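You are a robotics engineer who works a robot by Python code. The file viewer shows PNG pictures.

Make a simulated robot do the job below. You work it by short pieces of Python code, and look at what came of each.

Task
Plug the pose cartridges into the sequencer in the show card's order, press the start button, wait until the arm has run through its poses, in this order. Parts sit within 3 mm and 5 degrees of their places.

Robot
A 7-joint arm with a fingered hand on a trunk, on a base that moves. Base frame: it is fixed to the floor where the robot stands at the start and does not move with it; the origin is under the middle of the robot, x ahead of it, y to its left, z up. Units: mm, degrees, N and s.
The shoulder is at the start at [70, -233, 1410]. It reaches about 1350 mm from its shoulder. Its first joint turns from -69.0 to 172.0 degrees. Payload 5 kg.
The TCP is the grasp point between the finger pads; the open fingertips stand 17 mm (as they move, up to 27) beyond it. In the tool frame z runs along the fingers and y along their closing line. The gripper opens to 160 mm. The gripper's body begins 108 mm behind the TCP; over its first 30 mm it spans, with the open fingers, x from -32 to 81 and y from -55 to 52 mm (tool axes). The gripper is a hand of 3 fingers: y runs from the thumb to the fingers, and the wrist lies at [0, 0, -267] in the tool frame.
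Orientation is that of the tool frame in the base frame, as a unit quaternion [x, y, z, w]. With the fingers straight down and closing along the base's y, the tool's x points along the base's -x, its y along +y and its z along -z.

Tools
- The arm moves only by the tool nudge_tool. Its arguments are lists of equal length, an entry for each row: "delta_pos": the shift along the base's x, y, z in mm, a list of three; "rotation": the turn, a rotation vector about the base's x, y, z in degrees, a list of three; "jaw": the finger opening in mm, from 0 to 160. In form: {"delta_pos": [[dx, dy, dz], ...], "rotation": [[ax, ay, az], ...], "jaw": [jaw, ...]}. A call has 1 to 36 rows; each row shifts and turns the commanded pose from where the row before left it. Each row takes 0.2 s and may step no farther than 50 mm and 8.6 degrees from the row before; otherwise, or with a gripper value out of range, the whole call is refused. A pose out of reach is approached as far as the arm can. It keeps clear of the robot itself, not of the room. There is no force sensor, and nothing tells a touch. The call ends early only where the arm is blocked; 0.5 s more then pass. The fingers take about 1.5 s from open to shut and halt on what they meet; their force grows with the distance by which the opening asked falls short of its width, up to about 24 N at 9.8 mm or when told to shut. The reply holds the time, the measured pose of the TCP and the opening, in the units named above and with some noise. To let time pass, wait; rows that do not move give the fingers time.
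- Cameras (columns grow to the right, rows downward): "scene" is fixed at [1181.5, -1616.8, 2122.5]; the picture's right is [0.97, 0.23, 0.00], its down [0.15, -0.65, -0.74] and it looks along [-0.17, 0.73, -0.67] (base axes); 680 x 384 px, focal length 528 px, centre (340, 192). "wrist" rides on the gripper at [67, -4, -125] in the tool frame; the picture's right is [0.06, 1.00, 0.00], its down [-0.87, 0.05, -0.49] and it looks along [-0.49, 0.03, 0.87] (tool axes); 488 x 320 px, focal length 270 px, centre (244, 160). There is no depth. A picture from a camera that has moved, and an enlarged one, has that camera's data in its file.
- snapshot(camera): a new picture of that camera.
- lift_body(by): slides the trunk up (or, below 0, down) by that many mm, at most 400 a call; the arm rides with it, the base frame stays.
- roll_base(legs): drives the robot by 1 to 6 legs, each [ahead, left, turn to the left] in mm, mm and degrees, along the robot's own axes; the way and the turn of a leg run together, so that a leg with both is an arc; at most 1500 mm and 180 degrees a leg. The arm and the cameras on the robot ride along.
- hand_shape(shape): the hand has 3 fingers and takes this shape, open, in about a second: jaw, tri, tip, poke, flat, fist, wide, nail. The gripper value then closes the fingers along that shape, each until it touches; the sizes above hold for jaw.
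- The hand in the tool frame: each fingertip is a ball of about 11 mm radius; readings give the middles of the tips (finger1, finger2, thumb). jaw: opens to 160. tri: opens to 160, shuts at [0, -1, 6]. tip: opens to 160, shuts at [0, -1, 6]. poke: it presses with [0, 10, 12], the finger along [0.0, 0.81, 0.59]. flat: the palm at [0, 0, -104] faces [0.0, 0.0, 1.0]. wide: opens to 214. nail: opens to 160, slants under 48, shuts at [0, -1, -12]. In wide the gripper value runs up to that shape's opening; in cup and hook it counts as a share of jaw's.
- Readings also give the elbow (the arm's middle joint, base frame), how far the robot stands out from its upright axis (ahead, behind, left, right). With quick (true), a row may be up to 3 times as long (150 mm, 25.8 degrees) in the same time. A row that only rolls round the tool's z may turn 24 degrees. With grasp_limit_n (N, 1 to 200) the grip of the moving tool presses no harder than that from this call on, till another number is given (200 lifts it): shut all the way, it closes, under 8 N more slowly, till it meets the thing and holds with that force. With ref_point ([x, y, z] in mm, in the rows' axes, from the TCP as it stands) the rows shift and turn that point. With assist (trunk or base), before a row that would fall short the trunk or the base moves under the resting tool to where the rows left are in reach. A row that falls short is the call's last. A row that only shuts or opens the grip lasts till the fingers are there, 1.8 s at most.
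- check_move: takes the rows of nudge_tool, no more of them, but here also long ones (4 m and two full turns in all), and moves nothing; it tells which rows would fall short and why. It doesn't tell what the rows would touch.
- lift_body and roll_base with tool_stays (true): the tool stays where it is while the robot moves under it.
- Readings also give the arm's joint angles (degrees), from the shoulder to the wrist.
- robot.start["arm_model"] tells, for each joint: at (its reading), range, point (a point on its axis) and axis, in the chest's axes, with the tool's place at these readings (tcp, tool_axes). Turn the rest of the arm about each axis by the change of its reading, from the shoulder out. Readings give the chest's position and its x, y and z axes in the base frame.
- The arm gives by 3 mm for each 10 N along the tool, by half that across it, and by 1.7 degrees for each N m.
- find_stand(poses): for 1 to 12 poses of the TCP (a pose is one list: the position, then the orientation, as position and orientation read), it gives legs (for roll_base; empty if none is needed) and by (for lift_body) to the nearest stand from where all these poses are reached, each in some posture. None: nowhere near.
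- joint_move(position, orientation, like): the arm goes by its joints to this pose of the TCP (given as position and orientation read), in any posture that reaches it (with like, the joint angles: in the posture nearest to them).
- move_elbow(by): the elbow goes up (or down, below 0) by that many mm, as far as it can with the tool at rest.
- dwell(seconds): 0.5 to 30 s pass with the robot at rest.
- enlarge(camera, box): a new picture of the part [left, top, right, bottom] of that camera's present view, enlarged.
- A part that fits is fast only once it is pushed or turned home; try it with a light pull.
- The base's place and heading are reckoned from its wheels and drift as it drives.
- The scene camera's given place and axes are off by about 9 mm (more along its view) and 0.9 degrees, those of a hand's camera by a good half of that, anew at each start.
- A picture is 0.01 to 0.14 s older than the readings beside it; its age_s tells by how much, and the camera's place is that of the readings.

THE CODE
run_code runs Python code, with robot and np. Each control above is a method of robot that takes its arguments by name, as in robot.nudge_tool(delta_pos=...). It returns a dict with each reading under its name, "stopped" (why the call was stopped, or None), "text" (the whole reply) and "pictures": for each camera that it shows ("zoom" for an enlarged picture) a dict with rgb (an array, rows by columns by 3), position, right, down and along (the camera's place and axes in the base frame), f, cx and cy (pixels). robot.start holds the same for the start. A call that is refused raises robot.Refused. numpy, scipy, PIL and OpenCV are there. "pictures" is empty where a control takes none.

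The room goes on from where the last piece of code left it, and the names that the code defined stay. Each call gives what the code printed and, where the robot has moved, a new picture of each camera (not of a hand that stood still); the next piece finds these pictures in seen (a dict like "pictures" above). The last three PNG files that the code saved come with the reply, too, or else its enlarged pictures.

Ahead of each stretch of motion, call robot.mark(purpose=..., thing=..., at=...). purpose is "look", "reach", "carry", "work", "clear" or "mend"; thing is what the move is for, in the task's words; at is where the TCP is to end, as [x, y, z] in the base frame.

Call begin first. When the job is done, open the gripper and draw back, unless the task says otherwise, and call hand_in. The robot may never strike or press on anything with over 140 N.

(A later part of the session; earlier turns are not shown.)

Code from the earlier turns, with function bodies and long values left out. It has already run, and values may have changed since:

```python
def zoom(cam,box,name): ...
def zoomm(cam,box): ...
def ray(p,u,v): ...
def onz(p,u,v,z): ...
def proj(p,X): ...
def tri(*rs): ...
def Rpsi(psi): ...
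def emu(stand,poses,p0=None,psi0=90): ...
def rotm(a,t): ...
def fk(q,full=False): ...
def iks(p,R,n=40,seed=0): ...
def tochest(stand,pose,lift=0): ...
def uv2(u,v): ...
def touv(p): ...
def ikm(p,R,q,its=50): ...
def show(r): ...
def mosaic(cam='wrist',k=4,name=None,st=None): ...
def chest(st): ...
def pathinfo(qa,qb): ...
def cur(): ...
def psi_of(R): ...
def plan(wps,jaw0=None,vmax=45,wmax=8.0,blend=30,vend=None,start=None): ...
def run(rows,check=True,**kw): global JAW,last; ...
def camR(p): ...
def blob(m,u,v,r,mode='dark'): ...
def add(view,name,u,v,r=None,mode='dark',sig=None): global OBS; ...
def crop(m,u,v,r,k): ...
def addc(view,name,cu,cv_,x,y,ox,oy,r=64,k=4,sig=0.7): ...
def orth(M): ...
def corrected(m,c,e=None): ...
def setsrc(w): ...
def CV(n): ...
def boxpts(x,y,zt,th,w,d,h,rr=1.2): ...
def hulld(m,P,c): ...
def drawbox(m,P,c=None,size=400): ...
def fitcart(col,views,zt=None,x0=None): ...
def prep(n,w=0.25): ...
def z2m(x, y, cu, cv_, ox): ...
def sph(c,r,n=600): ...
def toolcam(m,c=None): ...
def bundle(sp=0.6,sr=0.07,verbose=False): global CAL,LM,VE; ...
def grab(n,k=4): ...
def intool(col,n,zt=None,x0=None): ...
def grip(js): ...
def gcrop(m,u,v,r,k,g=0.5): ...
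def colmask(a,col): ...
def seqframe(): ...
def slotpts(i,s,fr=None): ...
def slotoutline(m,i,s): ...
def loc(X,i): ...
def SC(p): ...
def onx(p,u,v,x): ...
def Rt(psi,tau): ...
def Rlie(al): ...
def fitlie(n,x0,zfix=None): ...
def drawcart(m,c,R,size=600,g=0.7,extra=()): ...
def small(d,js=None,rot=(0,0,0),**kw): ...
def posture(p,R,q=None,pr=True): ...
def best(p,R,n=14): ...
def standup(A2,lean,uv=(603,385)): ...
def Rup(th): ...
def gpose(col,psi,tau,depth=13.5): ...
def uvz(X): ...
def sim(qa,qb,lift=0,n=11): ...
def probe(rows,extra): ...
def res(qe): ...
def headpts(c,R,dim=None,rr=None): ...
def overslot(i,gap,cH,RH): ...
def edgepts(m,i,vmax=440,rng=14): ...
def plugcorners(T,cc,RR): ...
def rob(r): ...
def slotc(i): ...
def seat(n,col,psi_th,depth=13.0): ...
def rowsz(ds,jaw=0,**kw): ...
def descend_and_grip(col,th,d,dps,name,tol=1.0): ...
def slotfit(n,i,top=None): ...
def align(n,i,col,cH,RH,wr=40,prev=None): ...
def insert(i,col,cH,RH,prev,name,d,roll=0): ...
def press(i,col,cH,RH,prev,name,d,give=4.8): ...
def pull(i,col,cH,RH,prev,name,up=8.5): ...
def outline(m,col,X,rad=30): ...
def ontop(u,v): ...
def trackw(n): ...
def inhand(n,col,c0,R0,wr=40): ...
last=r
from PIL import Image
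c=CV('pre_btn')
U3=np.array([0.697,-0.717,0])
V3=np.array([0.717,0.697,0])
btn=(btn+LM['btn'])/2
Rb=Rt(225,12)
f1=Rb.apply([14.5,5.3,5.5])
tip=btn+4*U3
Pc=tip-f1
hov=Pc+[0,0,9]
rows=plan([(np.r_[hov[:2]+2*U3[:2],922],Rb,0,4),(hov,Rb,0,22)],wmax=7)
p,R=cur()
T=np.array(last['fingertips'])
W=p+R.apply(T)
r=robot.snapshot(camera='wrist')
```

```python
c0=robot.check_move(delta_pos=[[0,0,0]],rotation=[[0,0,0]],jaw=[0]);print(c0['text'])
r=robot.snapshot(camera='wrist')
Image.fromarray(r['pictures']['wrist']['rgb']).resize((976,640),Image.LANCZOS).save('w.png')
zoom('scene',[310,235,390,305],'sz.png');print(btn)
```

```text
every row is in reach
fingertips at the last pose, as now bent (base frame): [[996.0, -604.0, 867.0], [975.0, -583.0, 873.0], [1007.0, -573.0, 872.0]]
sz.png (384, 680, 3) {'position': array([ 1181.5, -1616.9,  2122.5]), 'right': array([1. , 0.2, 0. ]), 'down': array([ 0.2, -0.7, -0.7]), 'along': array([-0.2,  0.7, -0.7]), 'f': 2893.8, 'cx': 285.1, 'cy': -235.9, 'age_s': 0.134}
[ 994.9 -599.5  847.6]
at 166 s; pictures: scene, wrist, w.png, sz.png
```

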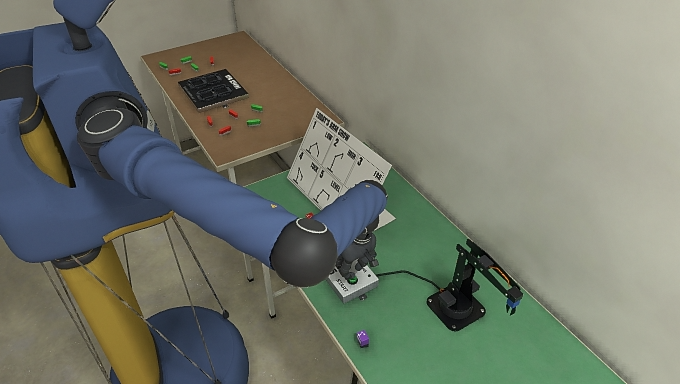

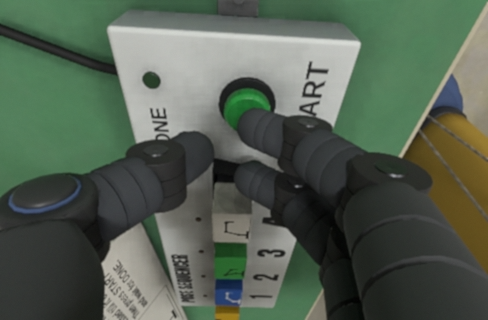

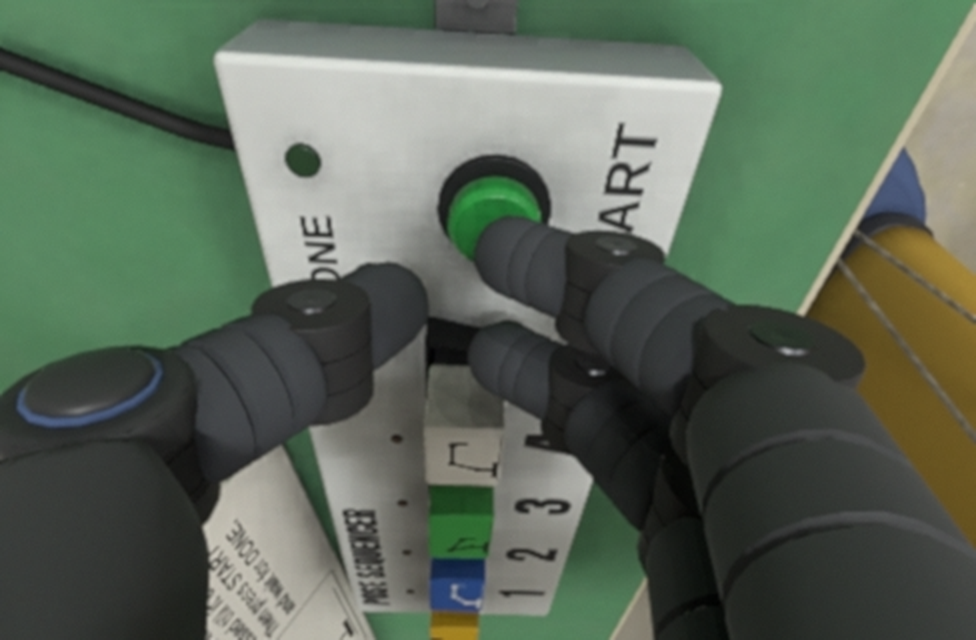

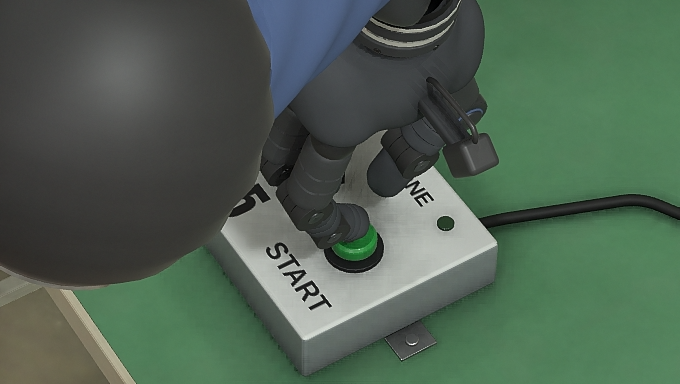

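```python
p,R=cur()
for (u,v,z) in [(590,-10,985),(570,10,985),(560,30,1000)]:
    end=np.r_[uv2(u,v)[:2],z]
    rw=plan([(p+[0,0,45]-5*V3,Rb,0,30),(end,Rb,160,40)],jaw0=0)
    print(end.round(0),len(rw['jaw']),robot.check_move(**rw)['text'][:300])
print(touv(p),touv(LM['done']))
```

```text
[ 872. -705.  985.] 8 every row is in reach
fingertips at the last pose, as now bent (base frame): [[875.0, -720.0, 975.0], [854.0, -699.0, 982.0], [885.0, -689.0, 981.0]]
[ 872. -677.  985.] 7 every row is in reach
fingertips at the last pose, as now bent (base frame): [[875.0, -692.0, 975.0], [854.0, -671.0, 982.0], [886.0, -661.0, 981.0]]
[ 880. -656. 1000.] 7 every row is in reach
fingertips at the last pose, as now bent (base frame): [[883.0, -671.0, 991.0], [862.0, -650.0, 997.0], [893.0, -640.0, 996.0]]
[591.2 158. ] [611.  206.7]
at 166 s; pictures: scene, wrist
```

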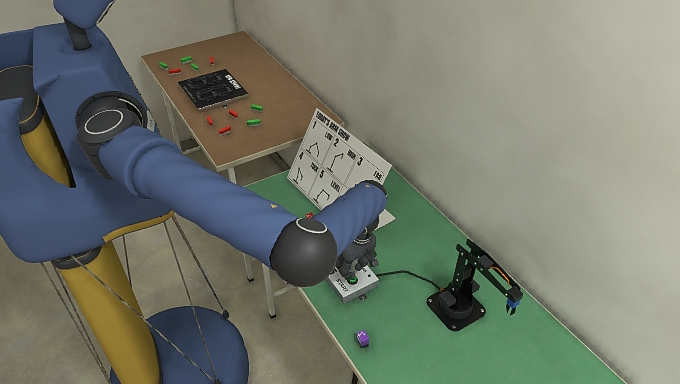

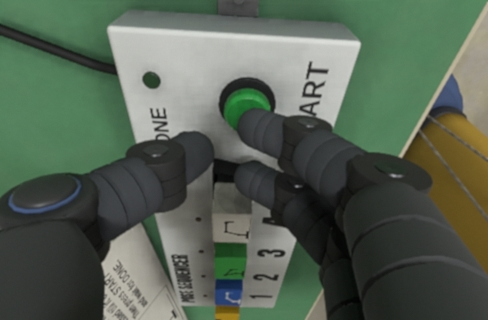

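```python
p0,_=cur()
robot.mark(purpose='work',thing='start button',at=[round(p0[0],1),round(p0[1],1),round(p0[2]-17,1)])
def tipz():
    p,R=cur();return (p+R.apply(np.array(last['fingertips'])))[0]
sh=1.0*V3
r=rowsz([sh+[0,0,-7],[0,0,-5],[0,0,-3],[0,0,-2]])
tot=17;lag=tipz()[2]-(867.2-tot);print('lag',lag,tipz())
k=0
while lag<2.0 and k<2 and not r['stopped']:
    r=rowsz([[0,0,-2.5]]);tot+=2.5;k+=1
    lag=tipz()[2]-(867.2-tot);print('lag',lag,tipz())
z1=robot.enlarge(camera='scene',box=[310,235,390,305])['pictures']['zoom']['rgb']
w1=robot.snapshot(camera='wrist')['pictures']['wrist']['rgb']
p,R=cur()
end=np.r_[uv2(590,0)[:2],980]
robot.mark(purpose='clear',thing='start button',at=end.round(1).tolist())
rw=plan([(np.r_[p[:2],925]-5*V3,Rb,0,35),(end,Rt(190,12),160,35)],jaw0=0)
r=run(rw)
Image.fromarray(z1).save('sz.png');Image.fromarray(w1).resize((976,640),Image.LANCZOS).save('w.png')
zoom('scene',[280,200,560,360],'s2.png')
```

```text
4 rows; psi 224.6 {'stopped': None, 'clock': 167.5, 'position': [993.7, -588.4, 864.2], 'orientation': [0.918, -0.384, -0.093, -0.037], 'width': 0.0, 'fingertips': [[15.1, 1.7, 1.3], [-15.5, 1.8, 3.9], [0.3, -7.1, 2.0]], 'joint angles': [95.0, 63.9, -121.3, 113.6, -57.3, 0.4, -51.1], 'elbow': [988.0, -1015.6, 1410.0], 'robot x, y, heading': [275.9, -641.7, 36.8], 'chest position': [282.7, -645.9, 1404.9]}
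lag 9.725195811229355 [1002.7 -600.   859.9]
8 rows; psi 190.1 {'stopped': None, 'clock': 169.6, 'position': [878.2, -697.8, 975.5], 'orientation': [0.762, -0.638, -0.083, -0.073], 'width': 94.8, 'fingertips': [[14.7, 56.6, 6.9], [-15.2, 56.6, 6.6], [0.6, -59.1, 6.8]], 'joint angles': [104.0, 86.2, -117.0, 139.6, -68.3, -7.2, -12.6], 'elbow': [867.3, -1192.5, 1405.5], 'robot x, y, heading': [276.0, -641.7, 36.8], 'chest position': [284.4, -647.5, 1402.8]}
s2.png (384, 680, 3) {'position': array([ 1181.5, -1616.9,  2122.5]), 'right': array([1. , 0.2, 0. ]), 'down': array([ 0.2, -0.7, -0.7]), 'along': array([-0.2,  0.7, -0.7]), 'f': 1266.0, 'cx': 148.0, 'cy': -19.2, 'age_s': 0.123}
at 170 s; pictures: scene, wrist, sz.png, w.png, s2.png
```

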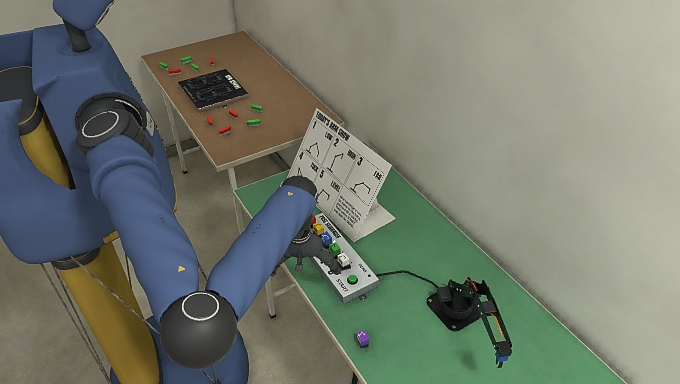

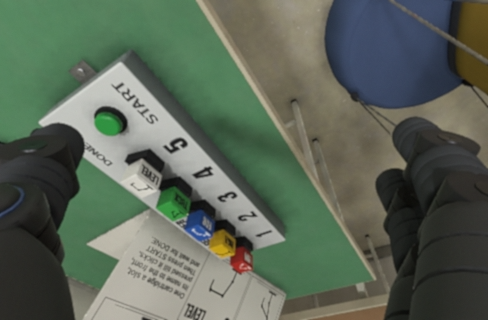

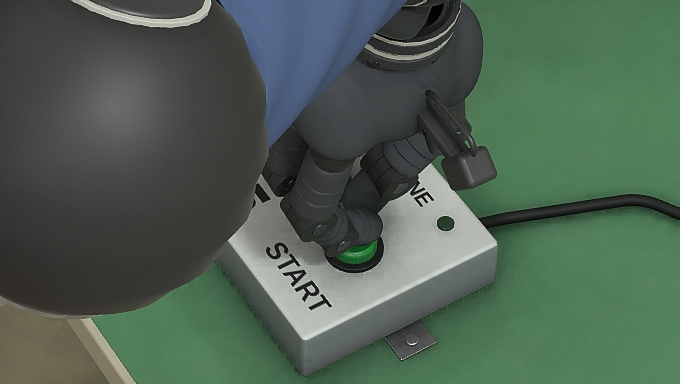

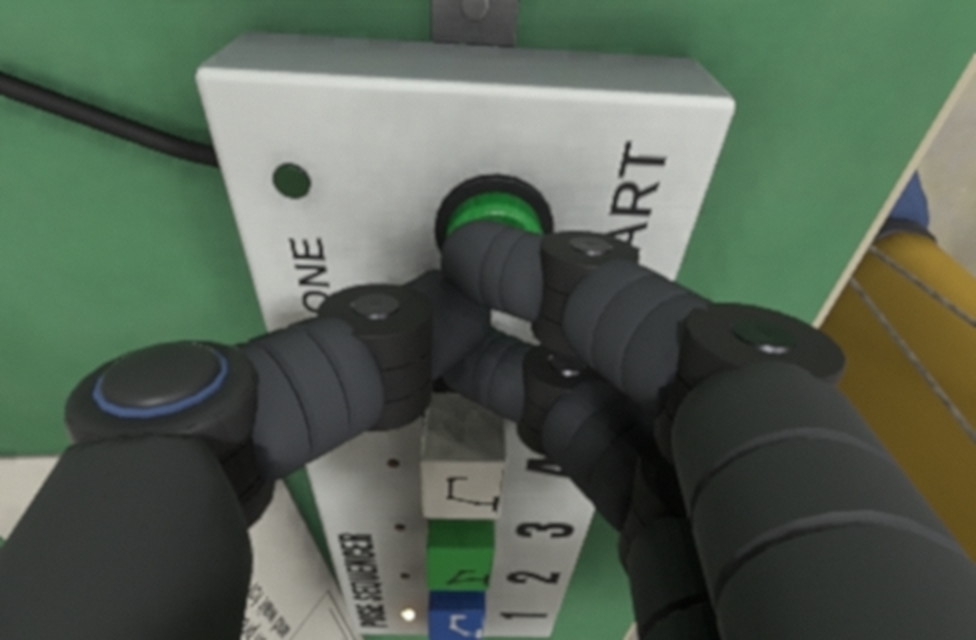

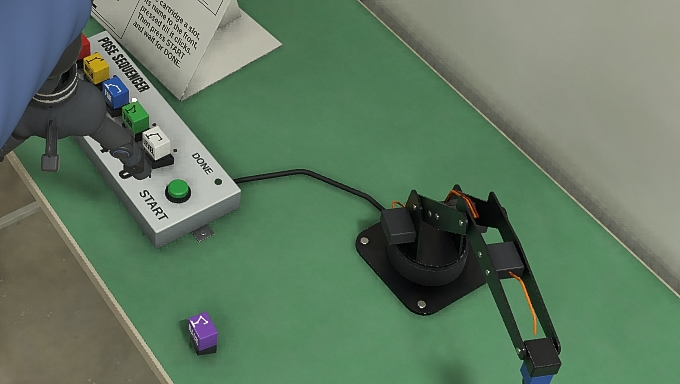

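```python
ims=[]
for i in range(6):
    z=robot.enlarge(camera='scene',box=[280,200,560,380])['pictures']['zoom']['rgb']
    ims.append(z)
    r=robot.dwell(seconds=0.8);last=r;print(r['clock'])
M=np.vstack([np.hstack(ims[0:2]),np.hstack(ims[2:4]),np.hstack(ims[4:6])])
Image.fromarray(M).save('seq.png')
zoom('scene',[295,205,395,305],'sz.png');show(last)
```

```text
171.1
172.0
172.8
173.7
174.5
175.3
sz.png (384, 680, 3) {'position': array([ 1181.5, -1616.9,  2122.5]), 'right': array([1. , 0.2, 0. ]), 'down': array([ 0.2, -0.7, -0.7]), 'along': array([-0.2,  0.7, -0.7]), 'f': 2025.7, 'cx': 320.8, 'cy': -49.9, 'age_s': 0.141}
{'stopped': None, 'clock': 175.3, 'position': [878.1, -697.8, 975.4], 'orientation': [0.763, -0.637, -0.084, -0.072], 'width': 159.0, 'fingertips': [[14.9, 90.5, 5.8], [-15.0, 90.8, 5.7], [0.4, -92.2, 3.8]], 'joint angles': [104.0, 86.1, -117.0, 139.6, -68.4, -7.1, -12.7], 'elbow': [864.9, -1190.8, 1404.0], 'robot x, y, heading': [276.0, -641.7, 36.8], 'chest position': [284.4, -647.5, 1402.8]}
at 175 s; pictures: scene, wrist, seq.png, sz.png
```

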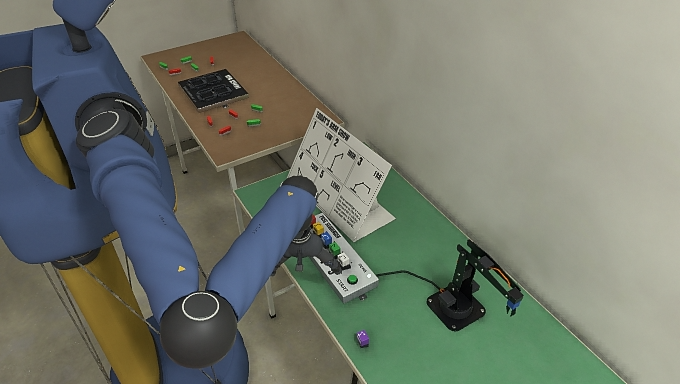

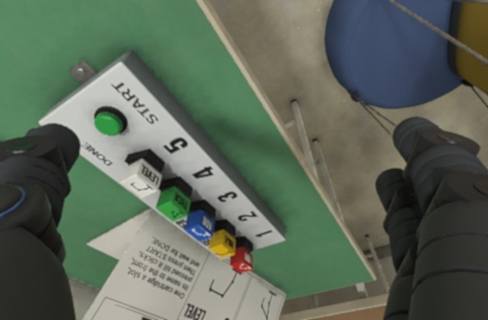

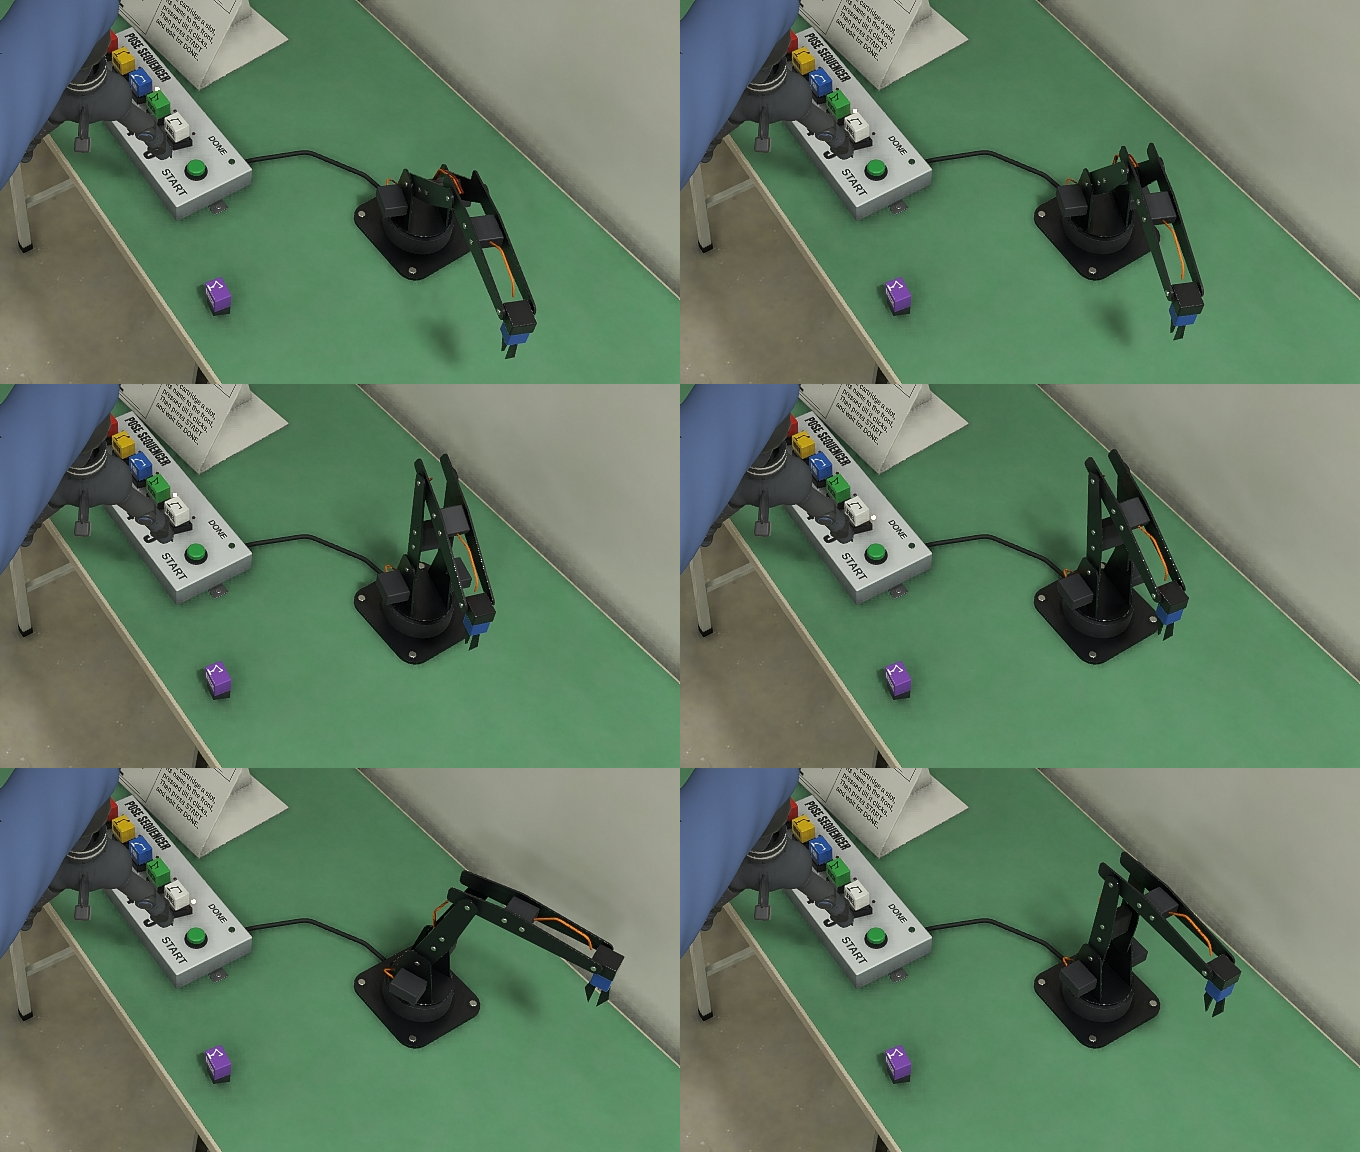

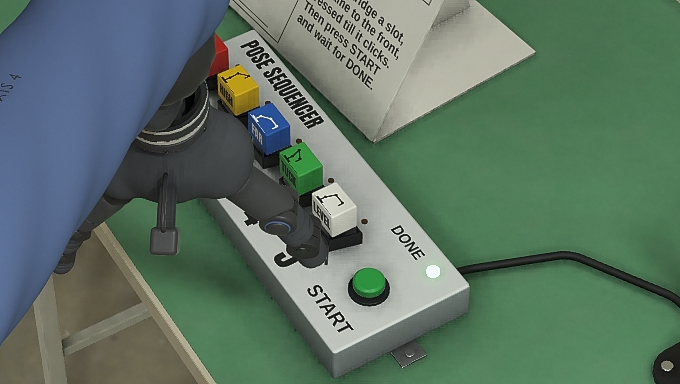

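```python
zoom('wrist',[90,135,290,285],'wz.png')
a=robot.start['pictures']['scene']['rgb'];b=robot.snapshot(camera='scene')['pictures']['scene']['rgb']
box=(230,90,560,384)
A=Image.fromarray(a).crop(box).resize((726,647),Image.LANCZOS);B=Image.fromarray(b).crop(box).resize((726,647),Image.LANCZOS)
Image.fromarray(np.hstack([np.array(A),np.array(B)])).save('cmp.png')
zoom('scene',[280,100,400,245],'card.png')
p,R=cur();W=p+R.apply(np.array(last['fingertips']));print([ (touv(w).round(0),round(w[2])) for w in W])
```

```text
wz.png (320, 488, 3) {'position': array([ 898.2, -788.4, 1081.3]), 'right': array([-1. , -0.2, -0. ]), 'down': array([-0.2,  0.7,  0.7]), 'along': array([-0.1,  0.7, -0.7]), 'f': 575.9, 'cx': 359.2, 'cy': 53.3, 'age_s': 0.14}
card.png (384, 680, 3) {'position': array([ 1181.5, -1616.9,  2122.5]), 'right': array([1. , 0.2, 0. ]), 'down': array([ 0.2, -0.7, -0.7]), 'along': array([-0.2,  0.7, -0.7]), 'f': 1397.0, 'cx': 340.0, 'cy': 243.6, 'age_s': 0.141}
[(array([550., -83.]), 966), (array([525., -67.]), 973), (array([640.,  76.]), 972)]
at 175 s; pictures: wz.png, cmp.png, card.png
```

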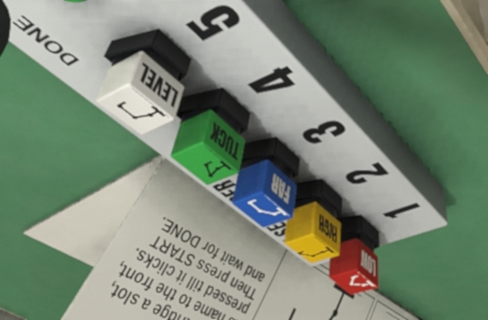

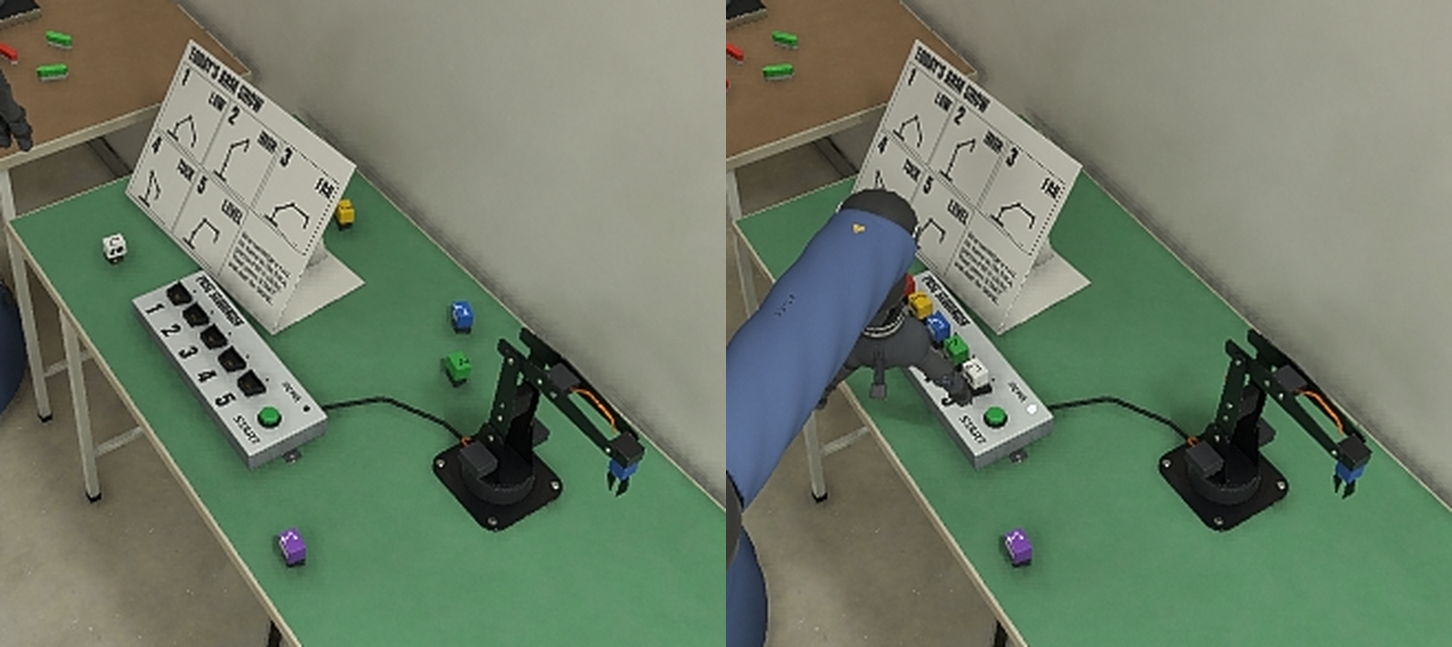

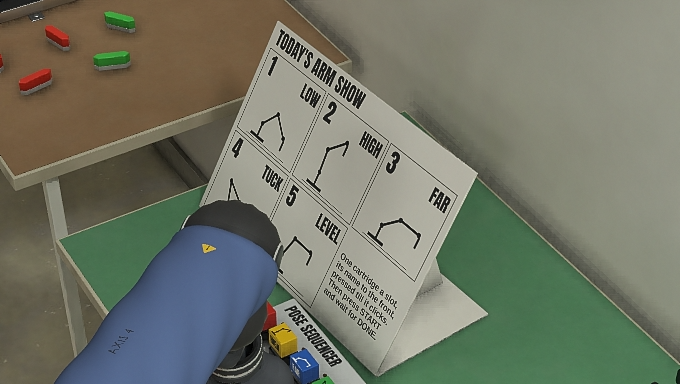

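Request:
hand_in()

```text
Handed in.
```

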